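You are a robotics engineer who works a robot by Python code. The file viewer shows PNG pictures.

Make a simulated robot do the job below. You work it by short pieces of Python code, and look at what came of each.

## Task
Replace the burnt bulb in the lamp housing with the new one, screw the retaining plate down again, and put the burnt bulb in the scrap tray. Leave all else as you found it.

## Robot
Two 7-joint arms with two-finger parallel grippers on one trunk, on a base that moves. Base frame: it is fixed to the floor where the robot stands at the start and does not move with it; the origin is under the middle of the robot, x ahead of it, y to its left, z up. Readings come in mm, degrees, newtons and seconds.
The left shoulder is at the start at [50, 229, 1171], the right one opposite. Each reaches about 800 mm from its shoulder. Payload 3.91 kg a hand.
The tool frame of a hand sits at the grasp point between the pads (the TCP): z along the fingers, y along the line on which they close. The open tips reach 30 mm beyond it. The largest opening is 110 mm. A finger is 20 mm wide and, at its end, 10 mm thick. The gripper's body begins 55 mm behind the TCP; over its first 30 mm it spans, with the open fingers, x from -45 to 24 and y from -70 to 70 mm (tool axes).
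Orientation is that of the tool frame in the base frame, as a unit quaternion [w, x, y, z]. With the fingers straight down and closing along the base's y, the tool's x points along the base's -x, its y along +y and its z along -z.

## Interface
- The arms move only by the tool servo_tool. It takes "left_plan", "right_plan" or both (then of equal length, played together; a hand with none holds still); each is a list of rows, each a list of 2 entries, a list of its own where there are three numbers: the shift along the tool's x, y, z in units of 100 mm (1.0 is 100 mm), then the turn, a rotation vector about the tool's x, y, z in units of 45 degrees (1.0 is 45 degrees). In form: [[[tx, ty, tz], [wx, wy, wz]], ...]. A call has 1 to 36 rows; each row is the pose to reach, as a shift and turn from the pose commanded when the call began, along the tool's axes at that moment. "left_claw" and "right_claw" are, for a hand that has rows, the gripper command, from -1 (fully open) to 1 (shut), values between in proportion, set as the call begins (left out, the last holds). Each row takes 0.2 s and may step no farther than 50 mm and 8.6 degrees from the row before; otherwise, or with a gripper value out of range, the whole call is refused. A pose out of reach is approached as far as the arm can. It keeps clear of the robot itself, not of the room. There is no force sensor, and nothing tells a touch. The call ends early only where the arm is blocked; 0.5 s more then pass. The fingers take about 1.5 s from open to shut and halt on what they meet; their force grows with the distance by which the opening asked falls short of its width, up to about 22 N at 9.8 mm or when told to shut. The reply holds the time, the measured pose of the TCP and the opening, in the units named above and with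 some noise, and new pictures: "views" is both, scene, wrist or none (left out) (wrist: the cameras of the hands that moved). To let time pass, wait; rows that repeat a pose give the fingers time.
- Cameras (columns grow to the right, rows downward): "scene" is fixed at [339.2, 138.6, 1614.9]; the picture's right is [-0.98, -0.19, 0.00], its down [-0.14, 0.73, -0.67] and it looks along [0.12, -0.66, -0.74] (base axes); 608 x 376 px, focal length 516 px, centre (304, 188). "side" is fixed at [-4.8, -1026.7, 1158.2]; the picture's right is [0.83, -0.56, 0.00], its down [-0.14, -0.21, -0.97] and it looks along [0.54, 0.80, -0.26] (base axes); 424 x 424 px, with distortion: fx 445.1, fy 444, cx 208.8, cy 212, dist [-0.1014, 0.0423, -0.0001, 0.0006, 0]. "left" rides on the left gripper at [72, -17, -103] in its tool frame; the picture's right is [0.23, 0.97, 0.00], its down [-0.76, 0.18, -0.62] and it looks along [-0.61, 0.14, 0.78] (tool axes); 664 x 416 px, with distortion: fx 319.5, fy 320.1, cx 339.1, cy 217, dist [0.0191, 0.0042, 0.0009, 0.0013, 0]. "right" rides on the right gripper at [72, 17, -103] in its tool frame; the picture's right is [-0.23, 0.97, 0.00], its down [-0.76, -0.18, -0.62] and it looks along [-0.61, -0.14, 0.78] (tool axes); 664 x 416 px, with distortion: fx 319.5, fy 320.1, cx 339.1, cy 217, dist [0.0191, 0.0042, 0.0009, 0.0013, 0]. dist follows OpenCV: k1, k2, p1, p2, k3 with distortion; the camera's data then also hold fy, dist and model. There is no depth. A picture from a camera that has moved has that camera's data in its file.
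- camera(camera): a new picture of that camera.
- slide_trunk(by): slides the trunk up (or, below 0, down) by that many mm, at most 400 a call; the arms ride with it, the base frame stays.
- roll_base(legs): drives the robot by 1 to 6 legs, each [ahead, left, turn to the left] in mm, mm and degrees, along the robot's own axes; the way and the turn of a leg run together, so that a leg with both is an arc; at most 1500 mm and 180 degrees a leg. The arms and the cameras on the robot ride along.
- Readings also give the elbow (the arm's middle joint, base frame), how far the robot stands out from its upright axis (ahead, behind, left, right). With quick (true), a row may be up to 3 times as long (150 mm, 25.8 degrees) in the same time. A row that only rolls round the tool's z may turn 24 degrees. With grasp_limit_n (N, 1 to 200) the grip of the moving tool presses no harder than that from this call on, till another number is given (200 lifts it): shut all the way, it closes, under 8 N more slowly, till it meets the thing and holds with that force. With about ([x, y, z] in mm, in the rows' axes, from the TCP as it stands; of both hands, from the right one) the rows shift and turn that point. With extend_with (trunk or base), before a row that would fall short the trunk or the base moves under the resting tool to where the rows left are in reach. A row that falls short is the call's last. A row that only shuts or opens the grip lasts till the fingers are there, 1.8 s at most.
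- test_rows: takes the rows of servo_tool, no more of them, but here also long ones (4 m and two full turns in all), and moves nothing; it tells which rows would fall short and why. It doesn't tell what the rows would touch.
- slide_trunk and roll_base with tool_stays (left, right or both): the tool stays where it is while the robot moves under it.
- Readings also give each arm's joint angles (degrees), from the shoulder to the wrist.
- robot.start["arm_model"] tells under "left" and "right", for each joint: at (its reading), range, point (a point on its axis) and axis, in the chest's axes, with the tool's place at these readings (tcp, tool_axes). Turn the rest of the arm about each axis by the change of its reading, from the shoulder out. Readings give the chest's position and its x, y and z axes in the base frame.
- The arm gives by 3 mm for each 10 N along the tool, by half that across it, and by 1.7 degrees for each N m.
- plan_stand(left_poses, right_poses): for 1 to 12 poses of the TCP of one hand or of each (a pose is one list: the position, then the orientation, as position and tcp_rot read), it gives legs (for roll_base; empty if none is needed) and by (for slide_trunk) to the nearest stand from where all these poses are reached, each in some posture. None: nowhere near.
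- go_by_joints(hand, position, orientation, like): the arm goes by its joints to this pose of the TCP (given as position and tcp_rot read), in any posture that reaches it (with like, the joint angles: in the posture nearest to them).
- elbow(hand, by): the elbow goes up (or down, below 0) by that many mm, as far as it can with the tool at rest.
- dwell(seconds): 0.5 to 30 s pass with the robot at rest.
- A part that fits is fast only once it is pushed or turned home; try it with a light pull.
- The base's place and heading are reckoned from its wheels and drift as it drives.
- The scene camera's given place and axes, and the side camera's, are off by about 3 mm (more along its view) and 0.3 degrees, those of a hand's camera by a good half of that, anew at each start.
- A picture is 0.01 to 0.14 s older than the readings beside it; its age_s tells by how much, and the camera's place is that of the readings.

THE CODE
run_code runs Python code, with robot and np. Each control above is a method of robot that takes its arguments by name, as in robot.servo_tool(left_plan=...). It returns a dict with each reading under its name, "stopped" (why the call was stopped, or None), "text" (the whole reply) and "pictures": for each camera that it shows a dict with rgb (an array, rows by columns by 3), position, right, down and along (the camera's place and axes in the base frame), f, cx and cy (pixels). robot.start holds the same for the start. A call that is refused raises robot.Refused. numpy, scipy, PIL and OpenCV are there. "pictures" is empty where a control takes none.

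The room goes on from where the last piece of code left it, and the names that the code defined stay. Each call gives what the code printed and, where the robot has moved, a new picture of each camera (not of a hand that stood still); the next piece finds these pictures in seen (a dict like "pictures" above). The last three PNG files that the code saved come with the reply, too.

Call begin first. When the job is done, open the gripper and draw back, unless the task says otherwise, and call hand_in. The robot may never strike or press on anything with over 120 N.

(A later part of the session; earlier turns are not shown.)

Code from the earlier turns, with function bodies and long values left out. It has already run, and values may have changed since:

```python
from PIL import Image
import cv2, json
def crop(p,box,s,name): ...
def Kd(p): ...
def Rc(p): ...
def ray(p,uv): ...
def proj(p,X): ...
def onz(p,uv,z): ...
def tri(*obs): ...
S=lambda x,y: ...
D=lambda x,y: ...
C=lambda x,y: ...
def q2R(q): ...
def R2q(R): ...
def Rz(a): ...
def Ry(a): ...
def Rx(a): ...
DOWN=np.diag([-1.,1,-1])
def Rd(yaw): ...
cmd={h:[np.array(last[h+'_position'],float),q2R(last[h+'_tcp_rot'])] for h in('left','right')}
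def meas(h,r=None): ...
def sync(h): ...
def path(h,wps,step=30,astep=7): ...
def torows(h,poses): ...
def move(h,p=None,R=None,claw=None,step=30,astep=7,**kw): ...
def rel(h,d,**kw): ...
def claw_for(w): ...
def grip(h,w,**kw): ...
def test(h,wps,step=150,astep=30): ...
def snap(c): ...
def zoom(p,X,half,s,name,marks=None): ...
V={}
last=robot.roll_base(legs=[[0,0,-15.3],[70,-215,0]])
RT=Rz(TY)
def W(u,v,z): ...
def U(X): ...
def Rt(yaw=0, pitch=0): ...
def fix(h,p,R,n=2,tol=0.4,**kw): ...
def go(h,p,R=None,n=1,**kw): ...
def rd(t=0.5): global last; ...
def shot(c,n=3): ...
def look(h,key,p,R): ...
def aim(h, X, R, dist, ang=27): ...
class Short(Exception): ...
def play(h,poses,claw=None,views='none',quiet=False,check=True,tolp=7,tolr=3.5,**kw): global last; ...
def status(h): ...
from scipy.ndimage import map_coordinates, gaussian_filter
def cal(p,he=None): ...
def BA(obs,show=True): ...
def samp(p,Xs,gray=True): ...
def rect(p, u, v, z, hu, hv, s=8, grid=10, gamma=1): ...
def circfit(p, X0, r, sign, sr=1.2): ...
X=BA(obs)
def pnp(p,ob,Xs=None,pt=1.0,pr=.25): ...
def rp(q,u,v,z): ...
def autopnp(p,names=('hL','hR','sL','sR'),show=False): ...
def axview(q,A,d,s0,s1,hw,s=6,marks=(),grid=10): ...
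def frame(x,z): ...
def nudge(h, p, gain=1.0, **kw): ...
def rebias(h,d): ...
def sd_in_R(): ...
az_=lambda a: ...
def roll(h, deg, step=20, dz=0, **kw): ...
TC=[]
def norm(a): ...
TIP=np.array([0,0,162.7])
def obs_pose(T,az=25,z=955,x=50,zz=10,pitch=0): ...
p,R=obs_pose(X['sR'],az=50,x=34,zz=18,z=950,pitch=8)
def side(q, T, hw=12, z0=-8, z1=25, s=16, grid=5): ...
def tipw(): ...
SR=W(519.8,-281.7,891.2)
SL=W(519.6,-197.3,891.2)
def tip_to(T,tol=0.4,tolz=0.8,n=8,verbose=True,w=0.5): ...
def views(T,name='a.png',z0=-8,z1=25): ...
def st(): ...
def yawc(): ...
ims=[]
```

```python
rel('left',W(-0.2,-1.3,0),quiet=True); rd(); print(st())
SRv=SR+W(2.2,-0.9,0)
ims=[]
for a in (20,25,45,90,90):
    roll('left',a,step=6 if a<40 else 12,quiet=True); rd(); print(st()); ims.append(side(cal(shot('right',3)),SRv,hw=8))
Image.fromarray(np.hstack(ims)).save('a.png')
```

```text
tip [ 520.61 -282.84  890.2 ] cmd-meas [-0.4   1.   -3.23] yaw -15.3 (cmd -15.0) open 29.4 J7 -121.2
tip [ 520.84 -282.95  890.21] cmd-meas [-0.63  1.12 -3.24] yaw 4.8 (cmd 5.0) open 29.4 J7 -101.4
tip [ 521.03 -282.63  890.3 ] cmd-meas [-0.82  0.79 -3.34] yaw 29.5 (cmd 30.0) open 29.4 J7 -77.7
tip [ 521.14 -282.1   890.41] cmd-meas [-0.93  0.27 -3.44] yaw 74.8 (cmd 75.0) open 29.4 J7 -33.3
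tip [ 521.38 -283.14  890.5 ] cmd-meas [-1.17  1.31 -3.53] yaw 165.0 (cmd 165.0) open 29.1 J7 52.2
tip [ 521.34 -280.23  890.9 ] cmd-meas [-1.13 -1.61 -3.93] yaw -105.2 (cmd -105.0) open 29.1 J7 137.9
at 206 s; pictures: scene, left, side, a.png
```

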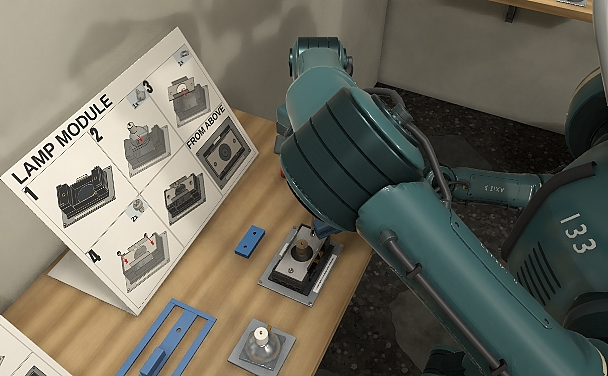

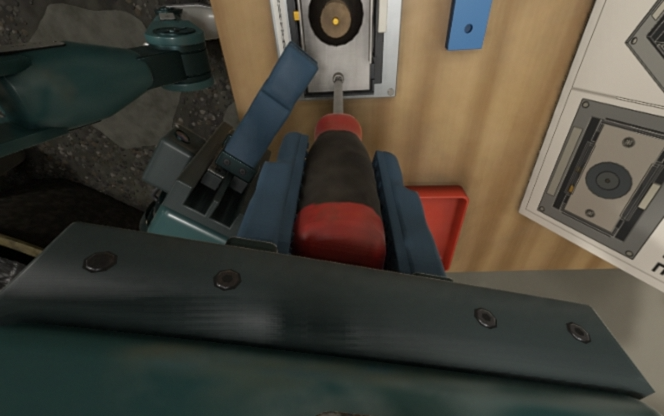

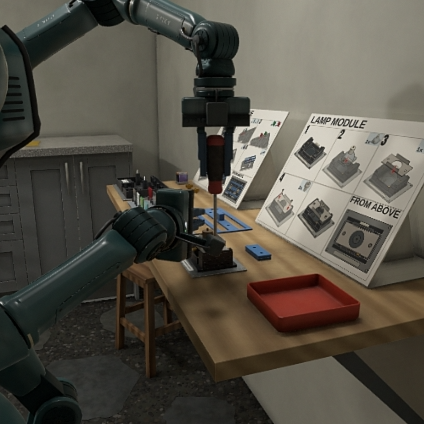

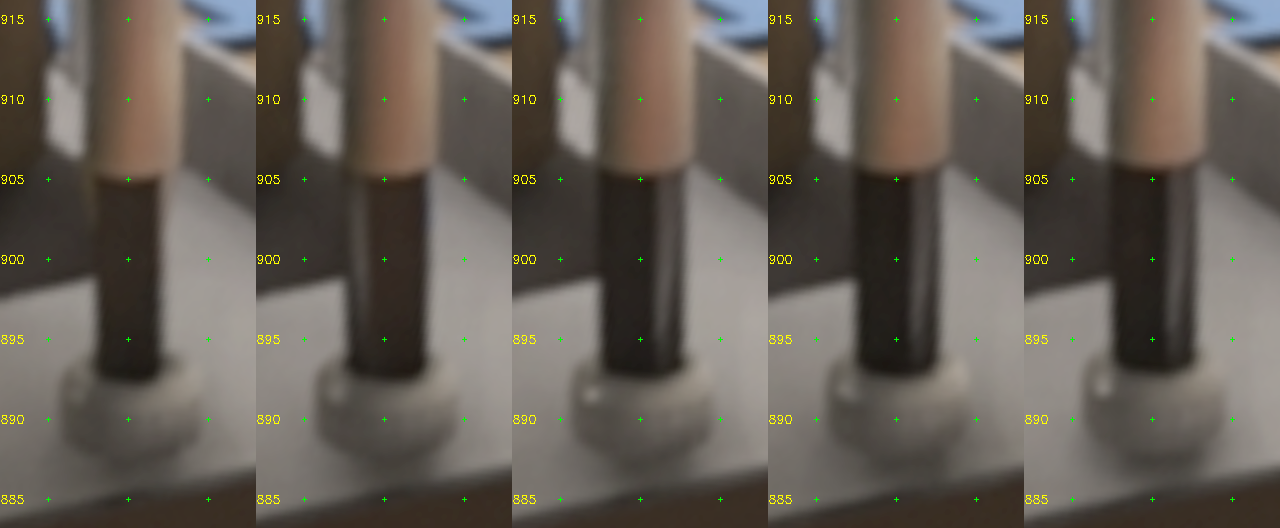

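```python
BIAS=W(0.3,0.9,0.8)   # command minus measured tip, in free air
def tcmd(T,yaw=None,**kw):
    R=cmd['left'][1] if yaw is None else Rt(yaw)
    kw.setdefault('quiet',True)
    return move('left',np.array(T,float)+BIAS-R@TIP,R,**kw)
def inhand(name=None):
    s=shot('left',3); return s
seat=W(520.2,-282.3,890.7)
tcmd(seat+[0,0,0]); tcmd(seat+[0,0,8],step=4); rd(); print(st())
ims=[side(cal(shot('right',3)),SRv,hw=8)]
roll('left',-270,step=22.5,quiet=True); rd(); print(st())
ims.append(side(cal(shot('right',3)),SRv,hw=8))
tcmd(seat+[0,0,4.5]); rd(); print(st())
ims.append(side(cal(shot('right',3)),SRv,hw=8))
s=shot('left',4)
a=np.hstack([TC[0][2]['rgb'][60:280,260:420],s['rgb'][60:280,260:420]])
Image.fromarray(a).resize((320*4,220*4),Image.BICUBIC).save('b.png')
Image.fromarray(np.hstack(ims)).save('a.png')
```

```text
tip [ 521.96 -282.1   899.6 ] cmd-meas [-1.46  0.7  -0.1 ] yaw -105.2 (cmd -105.0) open 29.1 J7 137.5
tip [ 519.5  -282.48  898.3 ] cmd-meas [1.   1.08 1.2 ] yaw -15.3 (cmd -15.0) open 29.1 J7 -120.4
tip [ 521.41 -282.28  894.1 ] cmd-meas [-0.91  0.88  1.9 ] yaw -15.3 (cmd -15.0) open 29.1 J7 -120.6
at 212 s; pictures: scene, left, side, b.png, a.png
```

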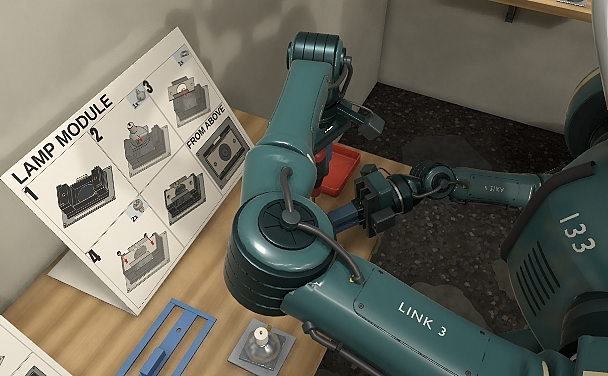

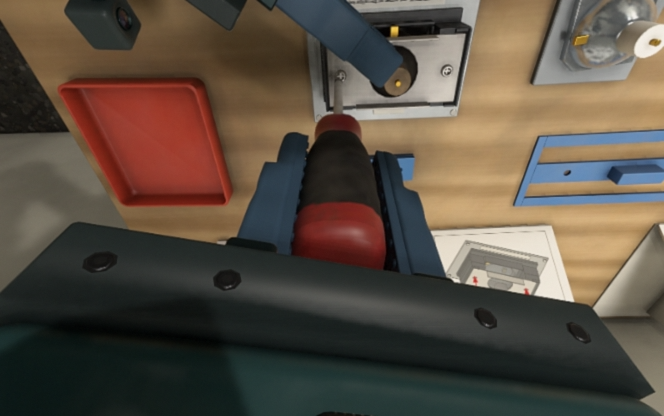

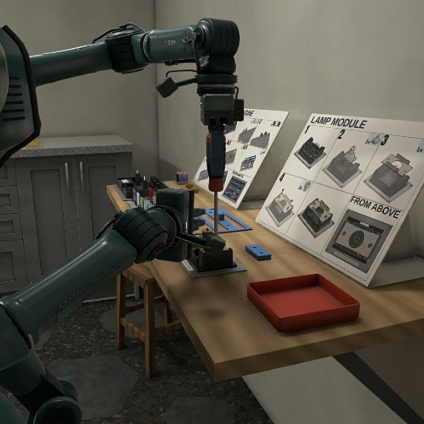

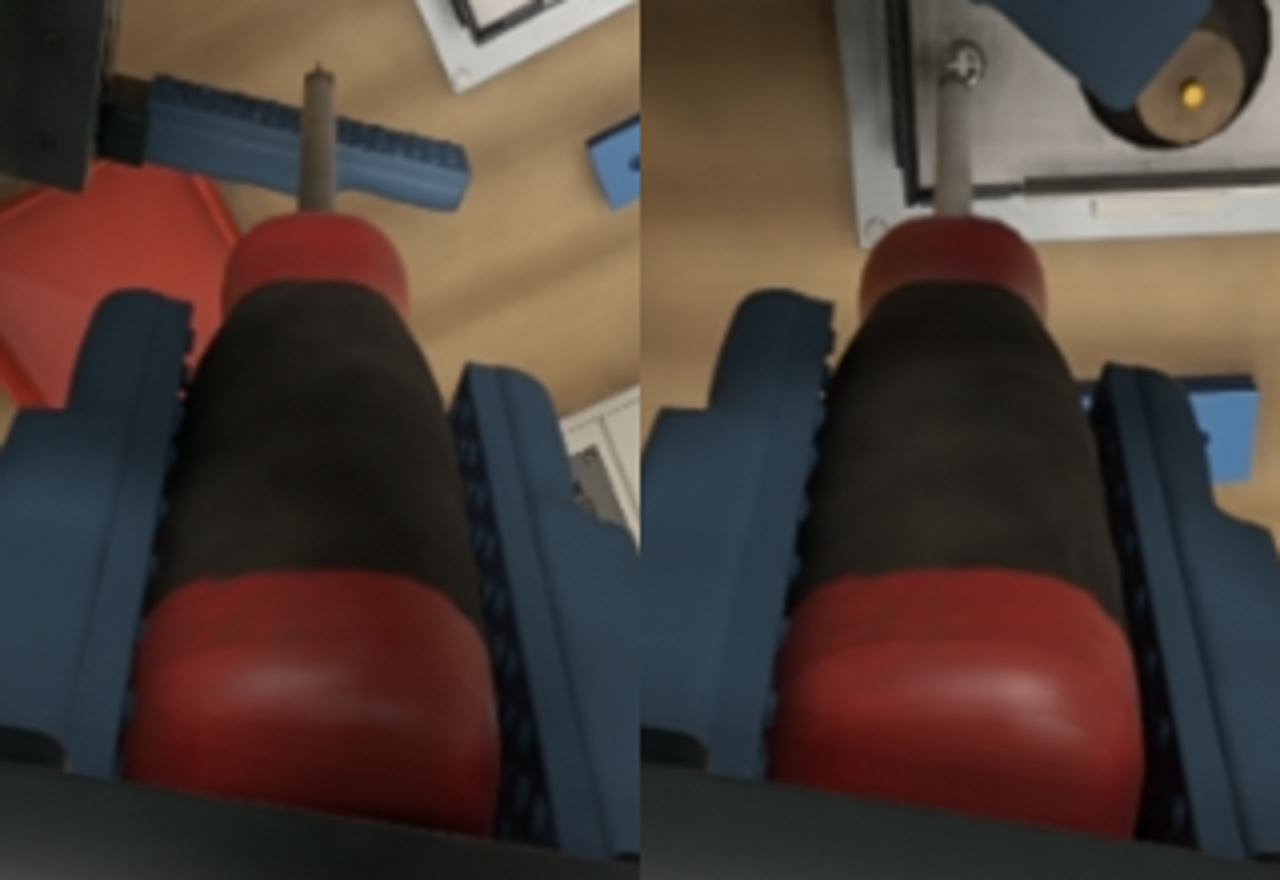

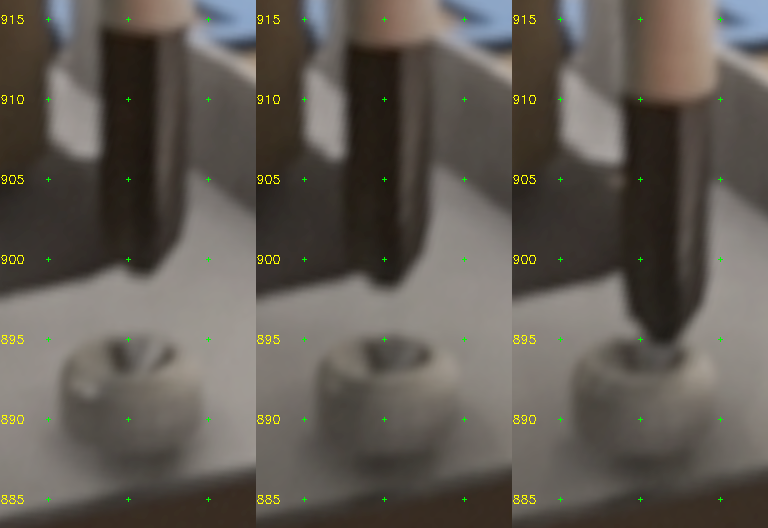

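```python
def aimtip(T,tol=0.8,n=10):
    # bring the measured tip to T (free air); returns the command offset that did it
    T=np.array(T,float); tcmd(T); rd()
    for i in range(n):
        e=T-tipw()
        if np.linalg.norm(e[:2])<tol and abs(e[2])<1.5: return True
        e[2]*=0.5
        play('left',[(cmd['left'][0]+0.5*e,cmd['left'][1])],quiet=True,check=False); rd()
    return False
LOG=[]
def seatin(S,press=3.0,ztol=0.9):
    for k in range(4):
        ok=aimtip(S+[0,0,5.0]); a=U(tipw()-S)
        p,R=cmd['left']; p1=p.copy(); p1[2]=S[2]+BIAS[2]+TIP[2]-press
        move('left',p1,R,step=2.5,quiet=True,check=False); rd()
        e=U(tipw()-S)
        if abs(e[2])<ztol+0.6 and np.linalg.norm(e[:2])<3.5 and e[2]<ztol:
            p1=S+BIAS-R@TIP-[0,0,press]; play('left',[(p1,R)],quiet=True,check=False)
            return a,e
        print('not seated',a,e); move('left',p+[0,0,1],R,step=4,quiet=True)
        if e[2]<-1.5: break
    raise Short('no seat')
def unstroke(S,Tv,y0=-15,deg=270,press=3.0):
    a,e=seatin(S,press); z0=tipw()[2]
    roll('left',deg,step=12,dz=0.8*deg/360,quiet=True); rd(); z1=tipw()[2]
    i1=side(cal(shot('right',2)),Tv,hw=7,s=12,z1=30)
    print('aim',a,'seat',e,'z %.1f -> %.1f'%(z0,z1),st())
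    S=S+[0,0,0.8*deg/360]
    tcmd(S+[0,0,9],step=4); rd()
    i2=side(cal(shot('right',2)),Tv,hw=7,s=12,z1=30)
    LOG.append(np.vstack([i1,i2]))
    return S
def back(deg=-270): roll('left',deg,step=22.5,quiet=True)
def showlog(name='a.png'):
    Image.fromarray(np.hstack(LOG)).save(name); LOG.clear()
seat=W(520.5,-281.0,890.7)
for i in range(3):
    seat=unstroke(seat,SRv); back()
showlog()
```

```text
aim [-0.07 -0.3   5.8 ] seat [-0.92  0.59  0.7 ] z 890.4 -> 891.2 tip [ 520.65 -280.65  891.2 ] cmd-meas [ 0.15  0.55 -2.1 ] yaw -105.2 (cmd -105.0) open 29.1 J7 139.4
aim [-0.01  0.75  4.7 ] seat [-0.41 -0.08  0.  ] z 891.3 -> 891.8 tip [ 520.21 -280.15  891.8 ] cmd-meas [ 0.59  0.05 -2.1 ] yaw -104.8 (cmd -105.0) open 29.1 J7 140.6
aim [-0.56  0.3   4.2 ] seat [-0.21 -0.25  0.3 ] z 891.7 -> 891.8 tip [ 520.82 -280.95  891.8 ] cmd-meas [-0.02  0.85 -1.5 ] yaw -105.5 (cmd -105.0) open 29.0 J7 141.0
at 258 s; pictures: scene, left, side, a.png
```

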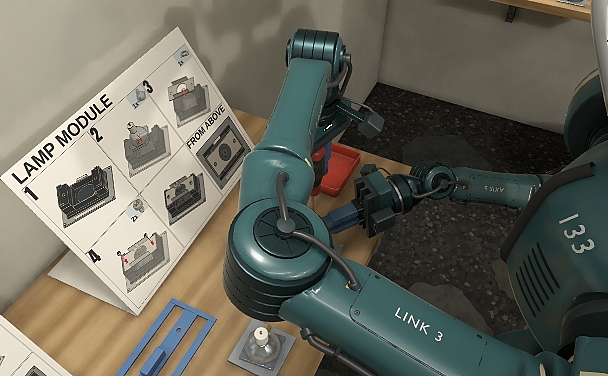

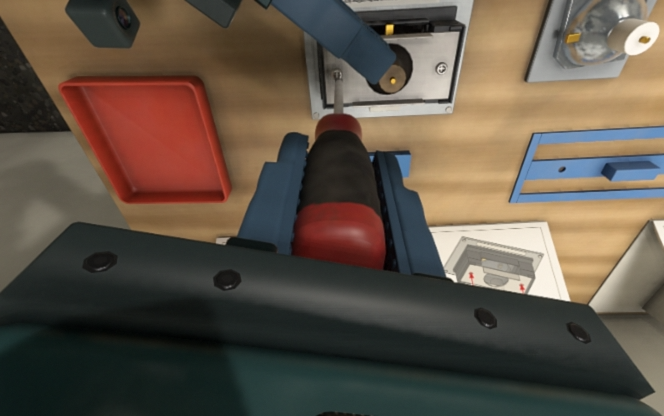

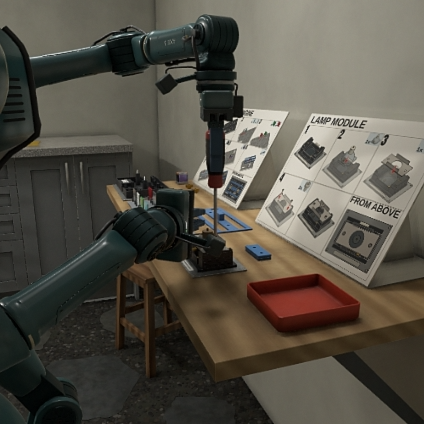

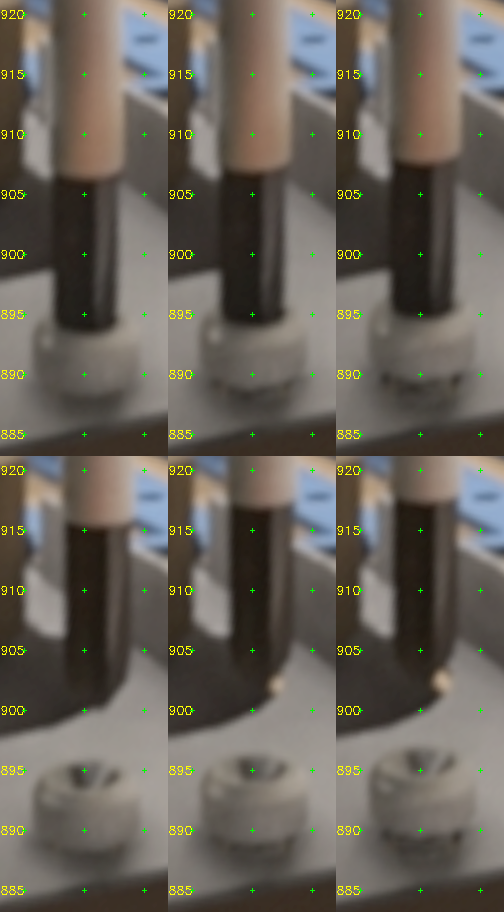

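```python
def headpatch(q,Tv,rise):
    a=side(q,Tv+[0,0,rise],hw=6,z0=-2.5,z1=5.5,s=10,grid=0); return a.astype(np.float32).mean(2)
def headfind(q,Tv,tmpl,z0=-6,z1=24):
    a=side(q,Tv,hw=9,z0=z0,z1=z1,s=10,grid=0).astype(np.float32).mean(2)
    hp=lambda x:x-gaussian_filter(x,12)
    r=cv2.matchTemplate(hp(a),hp(tmpl),cv2.TM_CCOEFF_NORMED); y,x=np.unravel_index(r.argmax(),r.shape)
    return z1-y/10-5.5,(x-30)/10,r.max()
q=cal(shot('right',4)); rise=2.4; tm=headpatch(q,SRv,rise); print(headfind(q,SRv,tm))
def run_out(seat,Tv,rise,tm,n):
    for i in range(n):
        seat=unstroke(seat,Tv)
        q=cal(shot('right',3)); z,w,c=headfind(q,Tv,tm,z0=rise-5,z1=rise+9); print('   head rise %.1f w %.1f ncc %.2f'%(z,w,c))
        if c<0.6 or not(0.25<z-rise<1.0) or abs(w)>0.6: print('CHANGED'); return seat,rise,tm,True
        rise=z; tm=headpatch(q,Tv,rise); back()
    return seat,rise,tm,False
seat[2]-=0.3
seat,rise,tm,ch=run_out(seat,SRv,rise,tm,4)
showlog()
```

```text
(np.float64(2.5), np.float64(0.0), np.float32(0.9390257))
aim [-0.15  0.42  4.  ] seat [-0.3  -0.97  0.4 ] z 892.6 -> 893.1 tip [ 520.04 -281.66  893.1 ] cmd-meas [ 0.76  1.56 -2.5 ] yaw -105.3 (cmd -105.0) open 29.0 J7 142.6
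   head rise 2.7 w 0.1 ncc 0.80
aim [-0.25 -0.42  5.  ] seat [-0.11 -0.07  0.2 ] z 893.0 -> 893.5 tip [ 520.62 -281.06  893.51] cmd-meas [ 0.18  0.96 -2.31] yaw -105.3 (cmd -105.0) open 29.0 J7 143.2
   head rise 3.0 w 0.1 ncc 0.85
aim [ 0.16 -0.36  4.9 ] seat [ 0.37 -0.29  0.6 ] z 894.0 -> 894.5 tip [ 521.2  -281.59  894.5 ] cmd-meas [-0.4   1.49 -2.7 ] yaw -105.3 (cmd -105.0) open 29.0 J7 143.9
   head rise 3.2 w 0.0 ncc 0.91
CHANGED
at 302 s; pictures: scene, left, side, a.png
```

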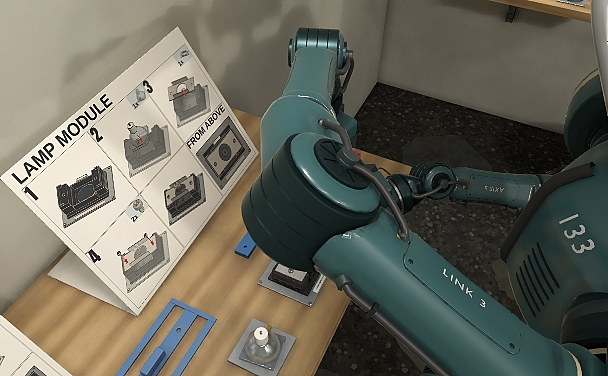

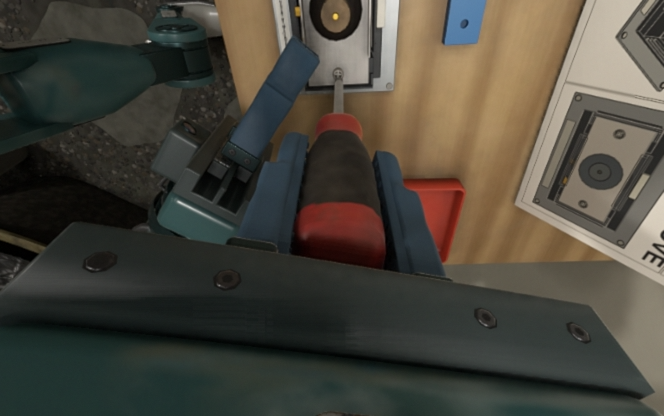

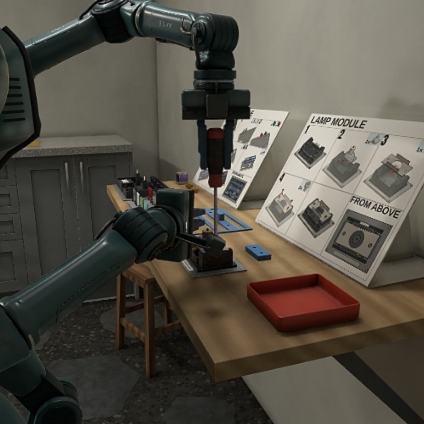

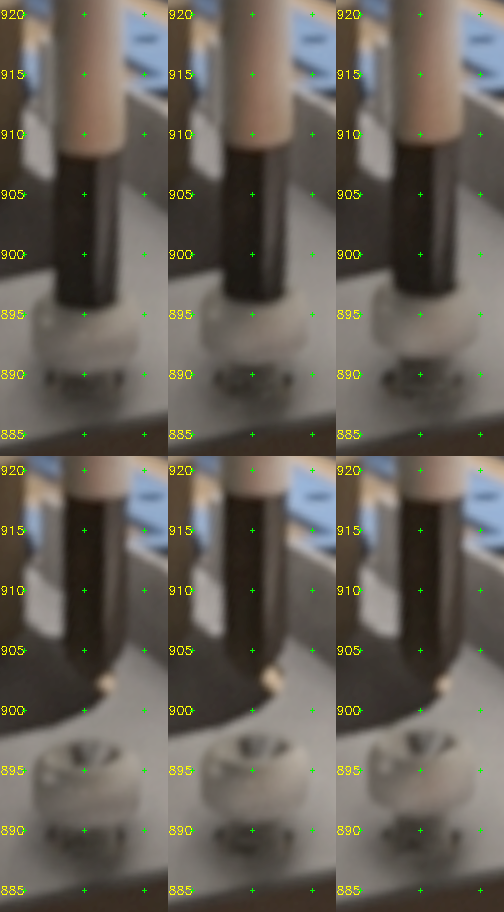

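```python
def bandz(q,Tv,z0=8,z1=36):
    # height at which the black tip meets the bright shaft, and the shaft's side offset
    a=side(q,Tv,hw=1.2,z0=z0,z1=z1,s=20,grid=0).astype(float).mean((1,2))
    g=-np.gradient(gaussian_filter(a,4)); i=g.argmax(); j=np.arange(max(i-10,0),min(i+11,len(g))); w=g[j].clip(0)**2
    return Tv[2]+z1-((j*w).sum()/w.sum()+.5)/20
back()
print(seatin(seat)); 
for k in range(4):
    if k: roll('left',90,step=12,dz=.2,quiet=True); rd()
    q=cal(shot('right',3)); print('band %.2f'%bandz(q,SRv),st()); LOG.append(side(q,SRv,hw=7,s=14,z1=30))
for dz in(1,3,6):
    tcmd(seat+[0,0,dz+.5],step=2); rd(); q=cal(shot('right',3)); print('band %.2f'%bandz(q,SRv),st()); LOG.append(side(q,SRv,hw=7,s=14,z1=30))
showlog()
```

```text
(array([0.34, 0.62, 5.  ]), array([-0.19, -0.05, -0.7 ]))
band 909.44 tip [ 520.23 -281.4   894.8 ] cmd-meas [ 0.57  1.3  -3.  ] yaw -15.4 (cmd -15.0) open 29.0 J7 -120.2
band 909.29 tip [ 520.96 -280.57  894.9 ] cmd-meas [-0.16  0.47 -2.9 ] yaw 74.8 (cmd 75.0) open 29.0 J7 -30.2
band 909.33 tip [ 521.16 -280.83  894.1 ] cmd-meas [-0.36  0.73 -1.9 ] yaw 164.5 (cmd 165.0) open 29.0 J7 57.7
band 909.36 tip [ 520.79 -280.91  895.4 ] cmd-meas [ 0.01  0.81 -3.  ] yaw -105.0 (cmd -105.0) open 29.0 J7 145.0
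band 910.29 tip [ 520.97 -281.13  894.5 ] cmd-meas [-0.17  1.03  1.8 ] yaw -105.3 (cmd -105.0) open 29.0 J7 144.9
band 913.09 tip [ 520.7  -280.43  898.  ] cmd-meas [0.1  0.33 0.3 ] yaw -105.2 (cmd -105.0) open 29.0 J7 144.8
band 916.33 tip [ 521.15 -279.79  899.8 ] cmd-meas [-0.35 -0.31  1.5 ] yaw -105.2 (cmd -105.0) open 29.0 J7 144.8
at 321 s; pictures: scene, side, a.png
```

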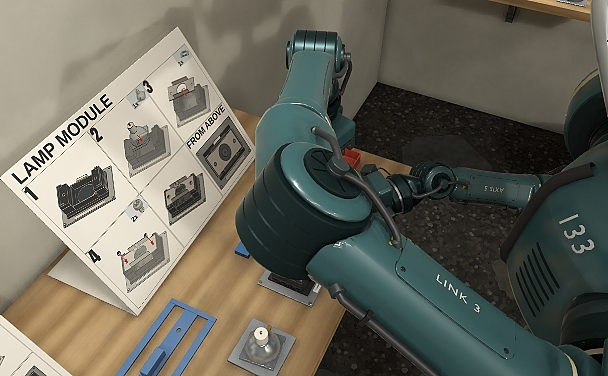

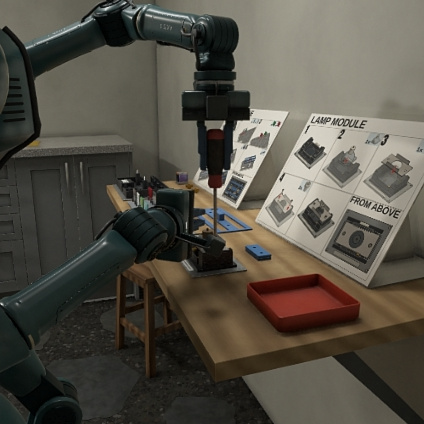

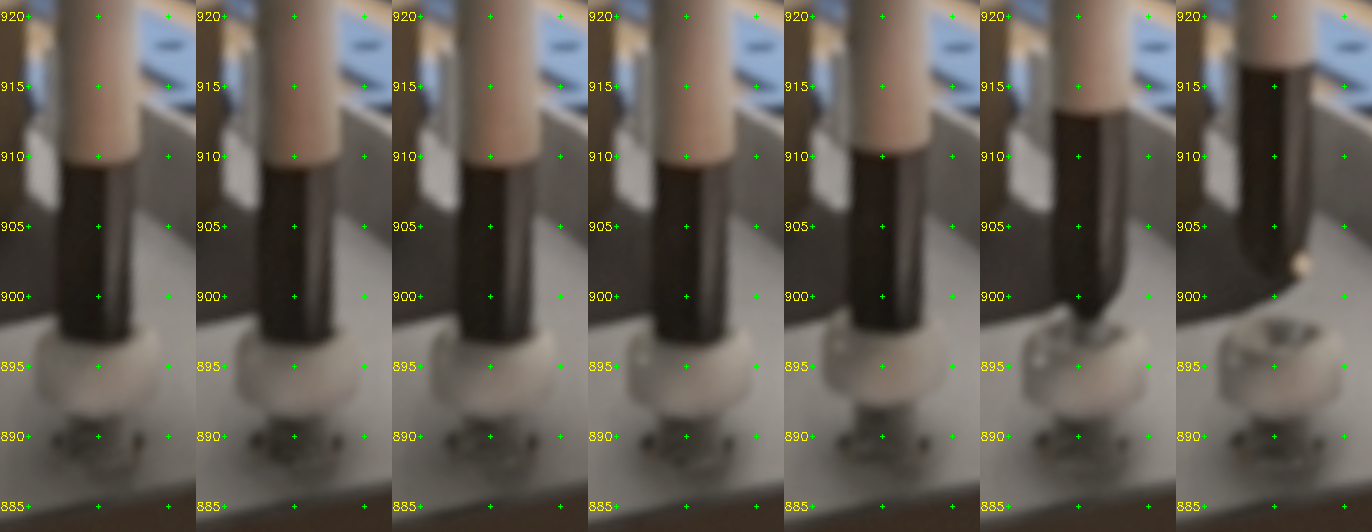

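```python
tcmd(seat+[0,0,9],step=3); back()
seat[2]=894.6
print(seatin(seat,press=1.5))
def rec(Tv,**kw):
    q=cal(shot('right',3)); print('band %.2f'%bandz(q,Tv),st()); LOG.append(side(q,Tv,hw=7,s=12,z1=30))
rec(SRv)
for k in range(7):
    p,R=cmd['left']; play('left',[(p+[0,0,0.9],R@Rz(-20))],quiet=True,check=False); rd(); rec(SRv)
showlog()
```

```text
(array([0.16, 0.05, 5.  ]), array([ 1.54,  0.42, -1.2 ]))
band 909.48 tip [ 522.04 -280.58  893.4 ] cmd-meas [-1.24  0.48  0.5 ] yaw -15.0 (cmd -15.0) open 29.0 J7 -119.5
band 910.12 tip [ 519.47 -281.04  895.3 ] cmd-meas [ 1.33  0.94 -0.5 ] yaw 4.6 (cmd 5.0) open 29.0 J7 -100.1
band 910.80 tip [ 520.41 -280.99  896.8 ] cmd-meas [ 0.39  0.89 -1.1 ] yaw 24.8 (cmd 25.0) open 29.0 J7 -80.2
band 911.97 tip [ 519.74 -281.18  896.7 ] cmd-meas [ 1.06  1.08 -0.1 ] yaw 44.8 (cmd 45.0) open 29.0 J7 -60.0
band 912.99 tip [ 520.61 -277.86  896.1 ] cmd-meas [ 0.19 -2.24  1.4 ] yaw 64.8 (cmd 65.0) open 29.0 J7 -40.2
band 913.57 tip [ 520.19 -277.71  896.6 ] cmd-meas [ 0.61 -2.39  1.8 ] yaw 84.9 (cmd 85.0) open 29.0 J7 -20.4
band 914.31 tip [ 521.1  -278.97  899.4 ] cmd-meas [-0.3  -1.13 -0.1 ] yaw 104.7 (cmd 105.0) open 29.0 J7 -1.1
band 914.37 tip [ 520.58 -279.58  899.8 ] cmd-meas [ 0.22 -0.52  0.4 ] yaw 124.8 (cmd 125.0) open 29.0 J7 18.8
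at 337 s; pictures: scene, left, side, a.png
```

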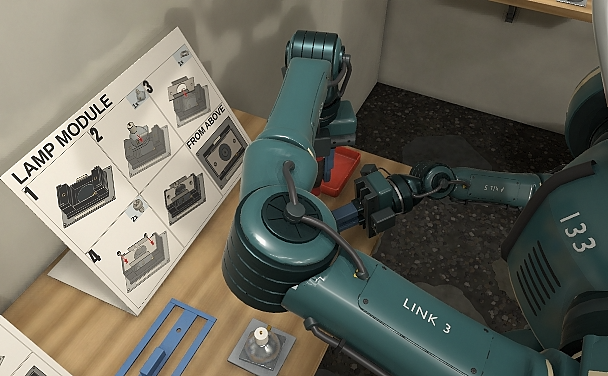

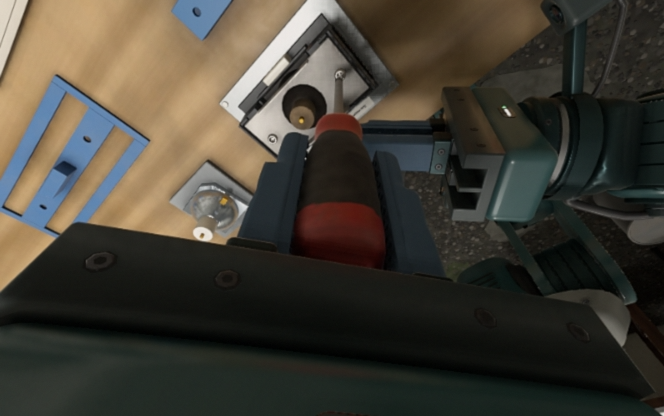

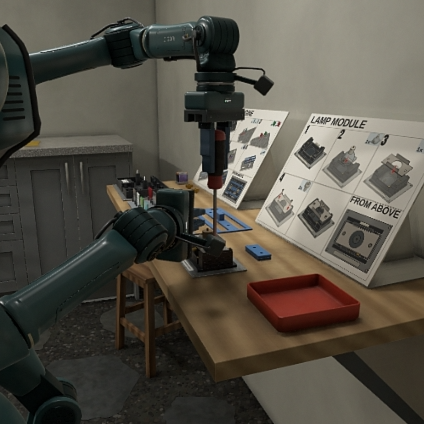

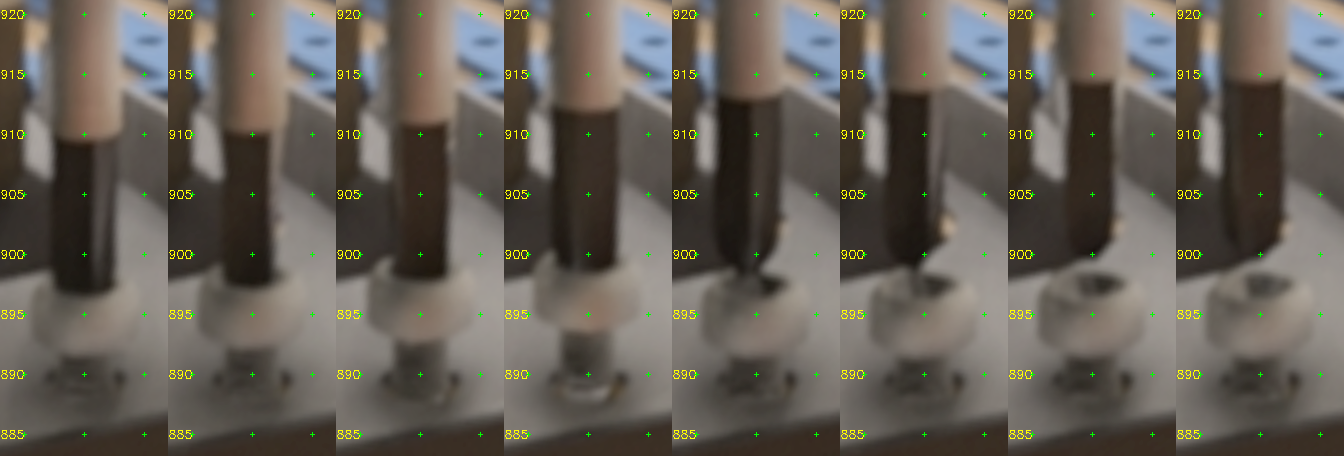

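```python
OBS_R=(cmd['right'][0].copy(),cmd['right'][1].copy())
seatR_free=seat.copy()
tcmd(seat+[0,0,50],step=10); roll('left',-140,step=20,quiet=True); print(st())
tcmd(SL+W(40,10,55))
move('right',OBS_R[0]+W(0,84.4,0),OBS_R[1],step=15); rd(1)
OBS_L=(cmd['right'][0].copy(),cmd['right'][1].copy())
V['g0']=shot('right',4)
tcmd(SL+W(0,0,50)); 
seat=W(520.3,-196.7,890.1)
aimtip(seat+[0,0,5]); print(st())
im=views(SL,None)
Image.fromarray(np.hstack([side(cal(V['g0']),SL),im])).save('a.png')
```

```text
tip [ 520.7  -279.88  945.1 ] cmd-meas [ 0.1  -0.22  0.3 ] yaw -15.4 (cmd -15.0) open 29.0 J7 -120.5
right uvz [ 481.12 -189.43  949.5 ] err [-0.83 -0.33 -0.5 ] rerr [ 0.09 -0.15 -0.01] open 8.7 J [-5.1, 8.6, -27.3, 120.6, -139.9, 35.2, 57.9] t 343.6
tip [ 520.9 -196.8  894.2] cmd-meas [0.2  0.59 1.52] yaw -15.3 (cmd -15.0) open 29.0 J7 -121.0
at 348 s; pictures: scene, right, left, side, a.png
```

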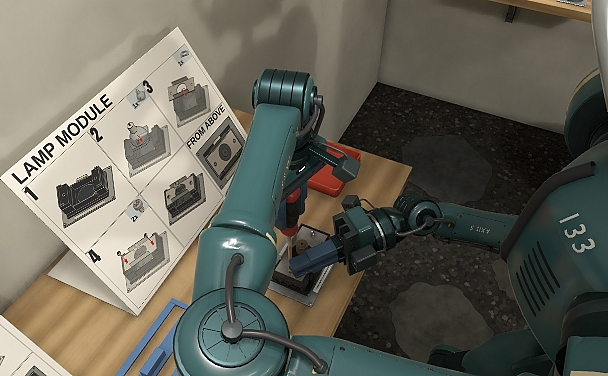

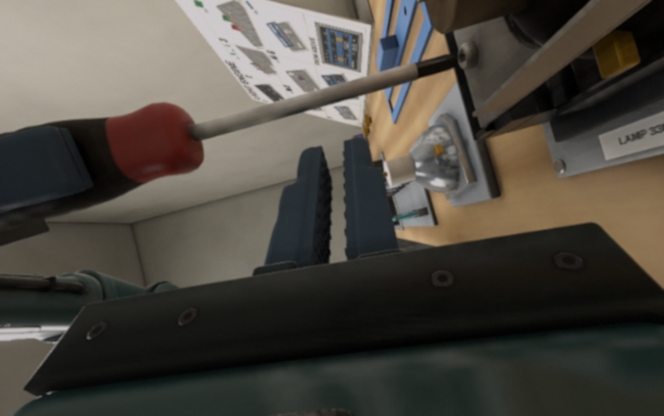

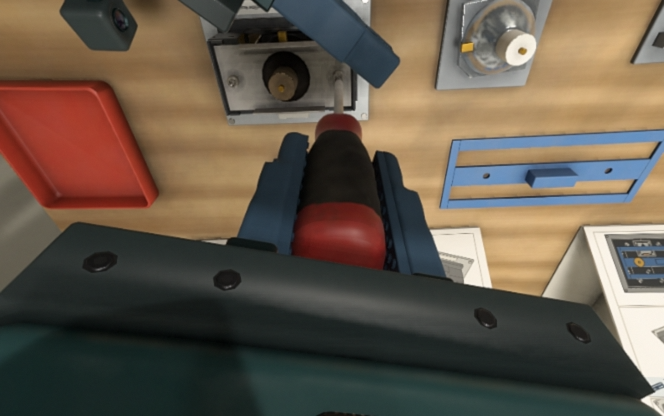

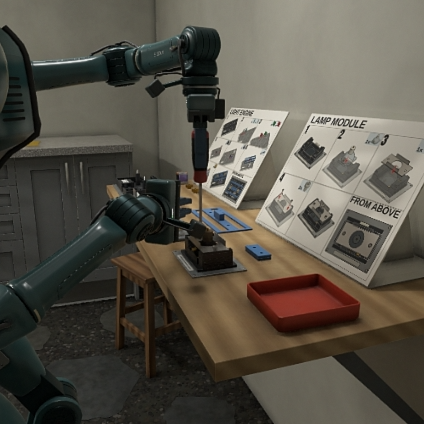

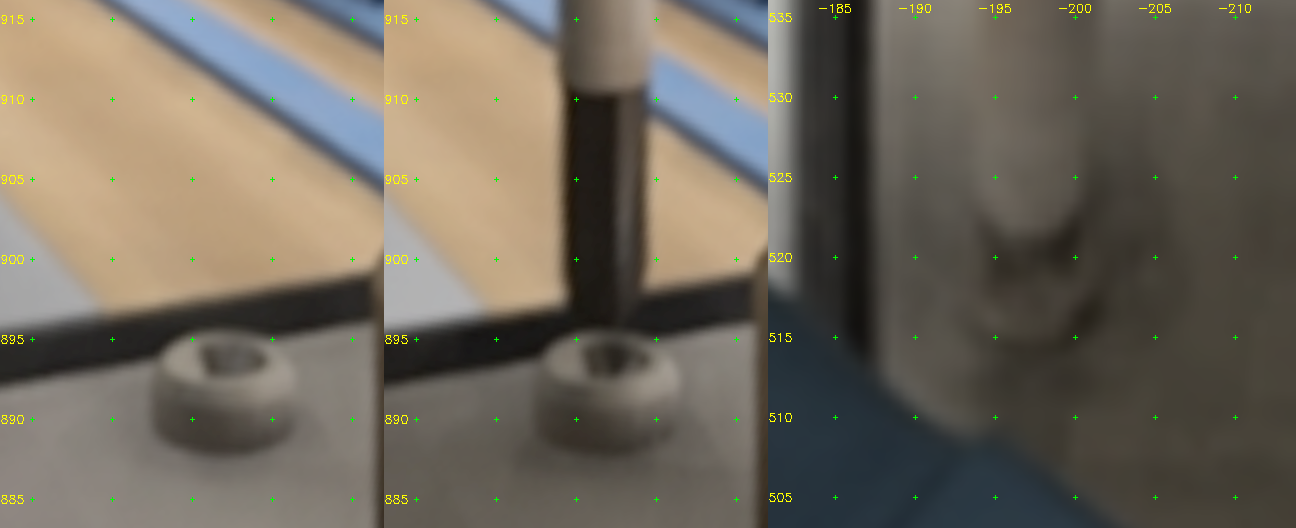

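```python
SLv=SL+W(1.85,-0.8,0)
seat=W(520.8,-196.8,889.9)
def unstroke(S,Tv,deg=270,press=3.2):
    a,e=seatin(S,press); z0=tipw()[2]; b0=bandz(cal(shot('right',2)),Tv)
    roll('left',deg,step=12,dz=0.8*deg/360,quiet=True); rd(); z1=tipw()[2]
    q=cal(shot('right',2)); b1=bandz(q,Tv); i1=side(q,Tv,hw=7,s=12,z1=30)
    print('aim',a,'seat',e,'z %.1f -> %.1f band %.2f -> %.2f'%(z0,z1,b0,b1),'open',last['left_opening'],'J7',last['left_joint angles'][6])
    S=S+[0,0,np.clip(b1-b0,0,0.8*deg/360)]
    tcmd(S+[0,0,9],step=4); rd()
    i2=side(cal(shot('right',2)),Tv,hw=7,s=12,z1=30)
    LOG.append(np.vstack([i1,i2]))
    return S,b0,b1
for i in range(3):
    seat,b0,b1=unstroke(seat,SLv); back()
    if b1-b0<0.35: break
showlog()
```

```text
aim [0.17 0.12 4.3 ] seat [ 0.88 -1.33  0.6 ] z 890.5 -> 891.0 band 905.57 -> 906.08 open 29.0 J7 147.0
aim [-0.71  0.2   5.89] seat [-0.6  -0.49  0.1 ] z 890.5 -> 891.7 band 906.09 -> 906.68 open 29.0 J7 146.9
aim [0.05 0.41 5.7 ] seat [-1.16 -0.27  0.51] z 891.5 -> 892.8 band 906.68 -> 907.33 open 29.0 J7 147.6
at 392 s; pictures: scene, left, side, a.png
```

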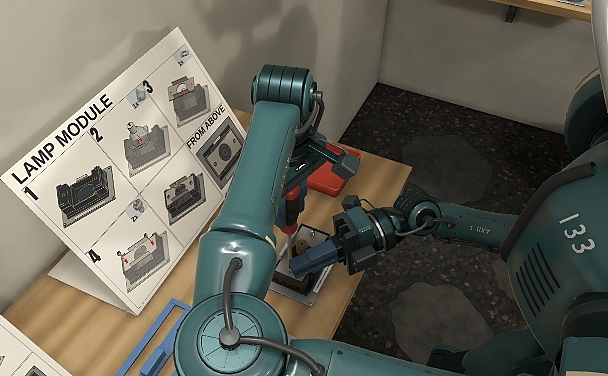

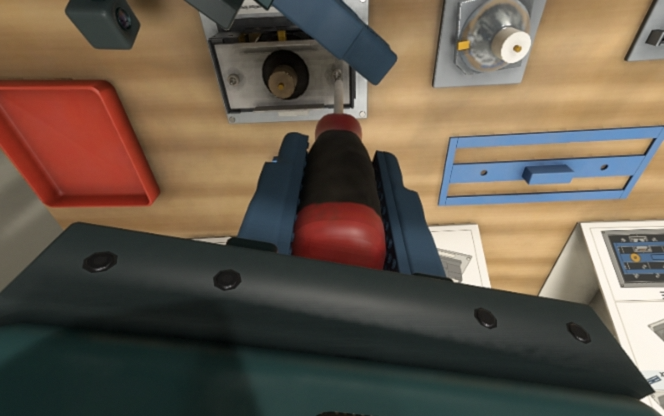

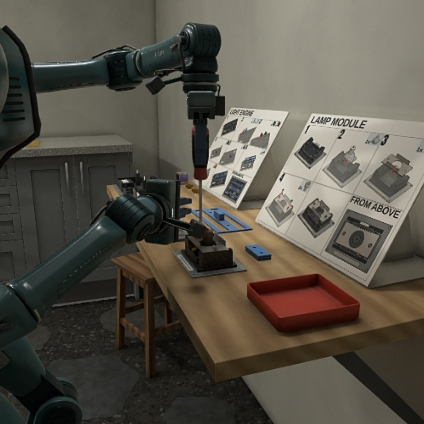

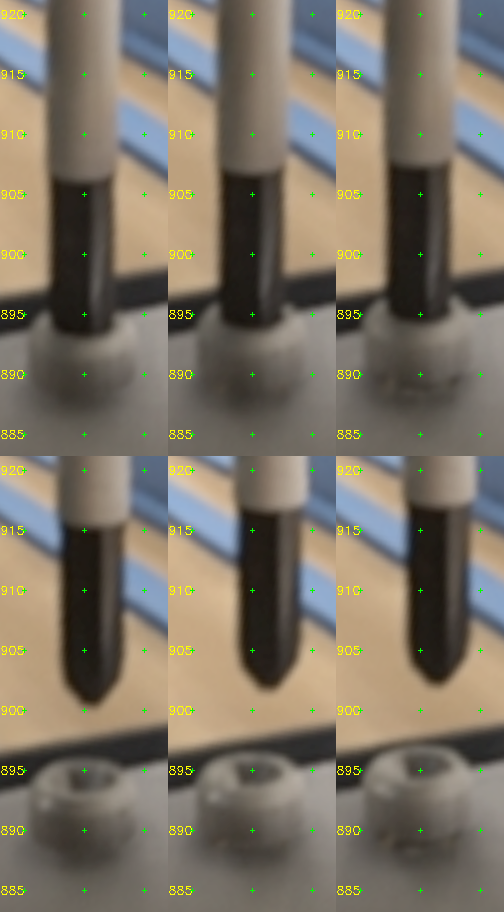

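```python
seat[2]+=0.3
for i in range(3):
    seat,b0,b1=unstroke(seat,SLv); back()
    assert b1-b0>0.35
showlog('b.png')
print(seatin(seat))
for k in range(4):
    if k: roll('left',90,step=12,dz=.2,quiet=True); rd()
    rec(SLv)
roll('left',20,step=10,quiet=True); rd(); rec(SLv)
showlog()
```

```text
aim [ 0.32 -0.48  2.7 ] seat [-1.75 -0.15 -0.1 ] z 891.8 -> 893.1 band 907.30 -> 907.97 open 29.0 J7 148.2
aim [-0.1 -0.4  5.6] seat [-0.61 -0.37  0.51] z 893.0 -> 893.2 band 907.98 -> 908.58 open 29.0 J7 148.4
aim [ 0.02 -0.2   6.  ] seat [-0.84 -0.6  -0.6 ] z 892.5 -> 893.1 band 908.54 -> 909.24 open 29.0 J7 148.4
(array([ 0.51, -0.53,  3.6 ]), array([-1.12, -0.94, -0.09]))
band 909.19 tip [ 519.68 -197.74  893.61] cmd-meas [ 1.42  1.84 -2.11] yaw -15.0 (cmd -15.0) open 29.0 J7 -120.9
band 909.39 tip [ 519.85 -197.82  893.81] cmd-meas [ 1.25  1.92 -2.11] yaw 74.6 (cmd 75.0) open 29.0 J7 -31.2
band 909.54 tip [ 519.81 -197.79  894.01] cmd-meas [ 1.29  1.89 -2.11] yaw 164.7 (cmd 165.0) open 29.0 J7 59.0
band 909.64 tip [ 520.03 -197.86  893.5 ] cmd-meas [ 1.07  1.96 -1.4 ] yaw -105.0 (cmd -105.0) open 29.0 J7 148.9
band 909.70 tip [ 520.8  -197.85  892.61] cmd-meas [ 0.3   1.95 -0.51] yaw -85.0 (cmd -85.0) open 29.0 J7 168.8
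at 457 s; pictures: scene, left, side, b.png, a.png
```

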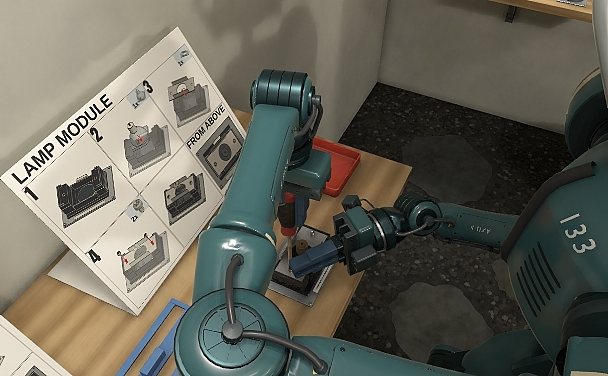

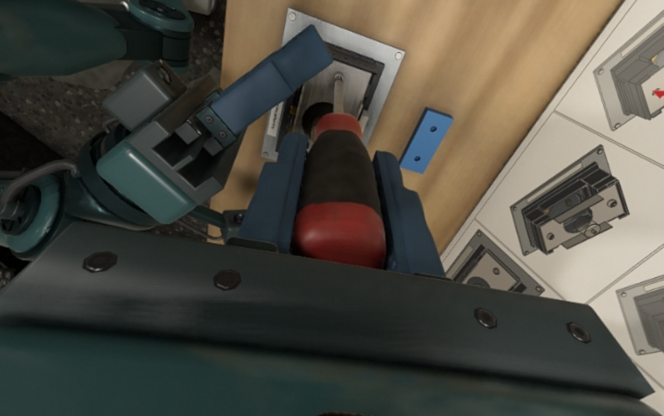

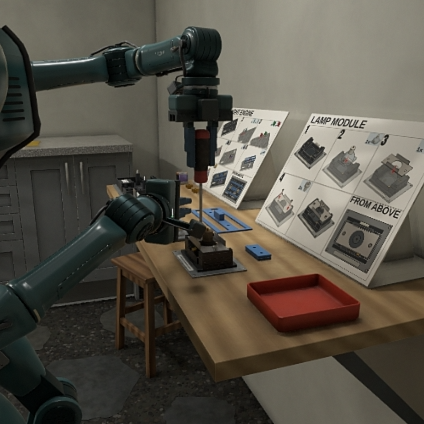

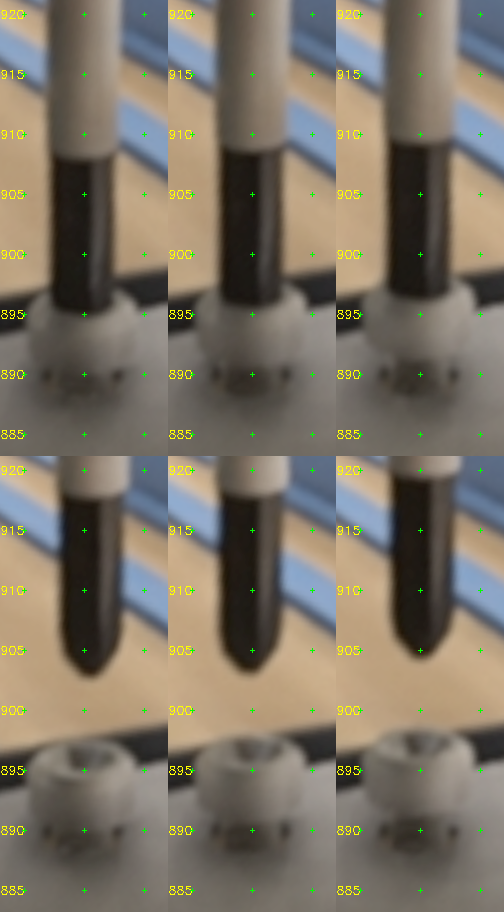

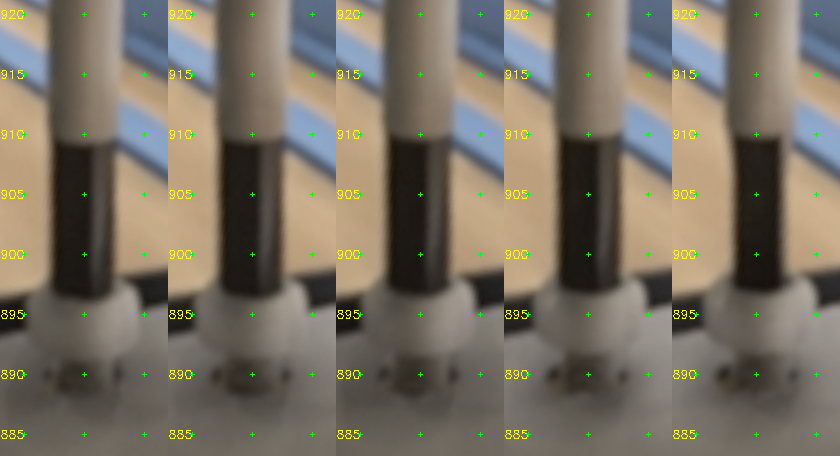

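```python
for k in range(6):
    p,R=cmd['left']; play('left',[(p+[0,0,1.1],R)],quiet=True,check=False); rd(); rec(SLv)
showlog()
```

```text
band 909.60 tip [ 520.88 -197.39  892.6 ] cmd-meas [0.22 1.49 0.6 ] yaw -85.0 (cmd -85.0) open 29.0 J7 168.9
band 909.65 tip [ 521.17 -197.46  892.6 ] cmd-meas [-0.07  1.56  1.7 ] yaw -85.0 (cmd -85.0) open 29.0 J7 168.9
band 910.47 tip [ 521.17 -197.51  894.9 ] cmd-meas [-0.07  1.61  0.5 ] yaw -85.0 (cmd -85.0) open 29.0 J7 168.9
band 911.33 tip [ 521.63 -197.28  895.1 ] cmd-meas [-0.53  1.38  1.4 ] yaw -85.0 (cmd -85.0) open 29.0 J7 168.9
band 913.18 tip [ 520.78 -197.2   897.9 ] cmd-meas [ 0.32  1.3  -0.3 ] yaw -85.0 (cmd -85.0) open 29.0 J7 168.9
band 913.83 tip [ 520.25 -196.41  898.4 ] cmd-meas [0.85 0.51 0.3 ] yaw -85.0 (cmd -85.0) open 29.0 J7 168.9
at 463 s; pictures: scene, left, side, a.png
```

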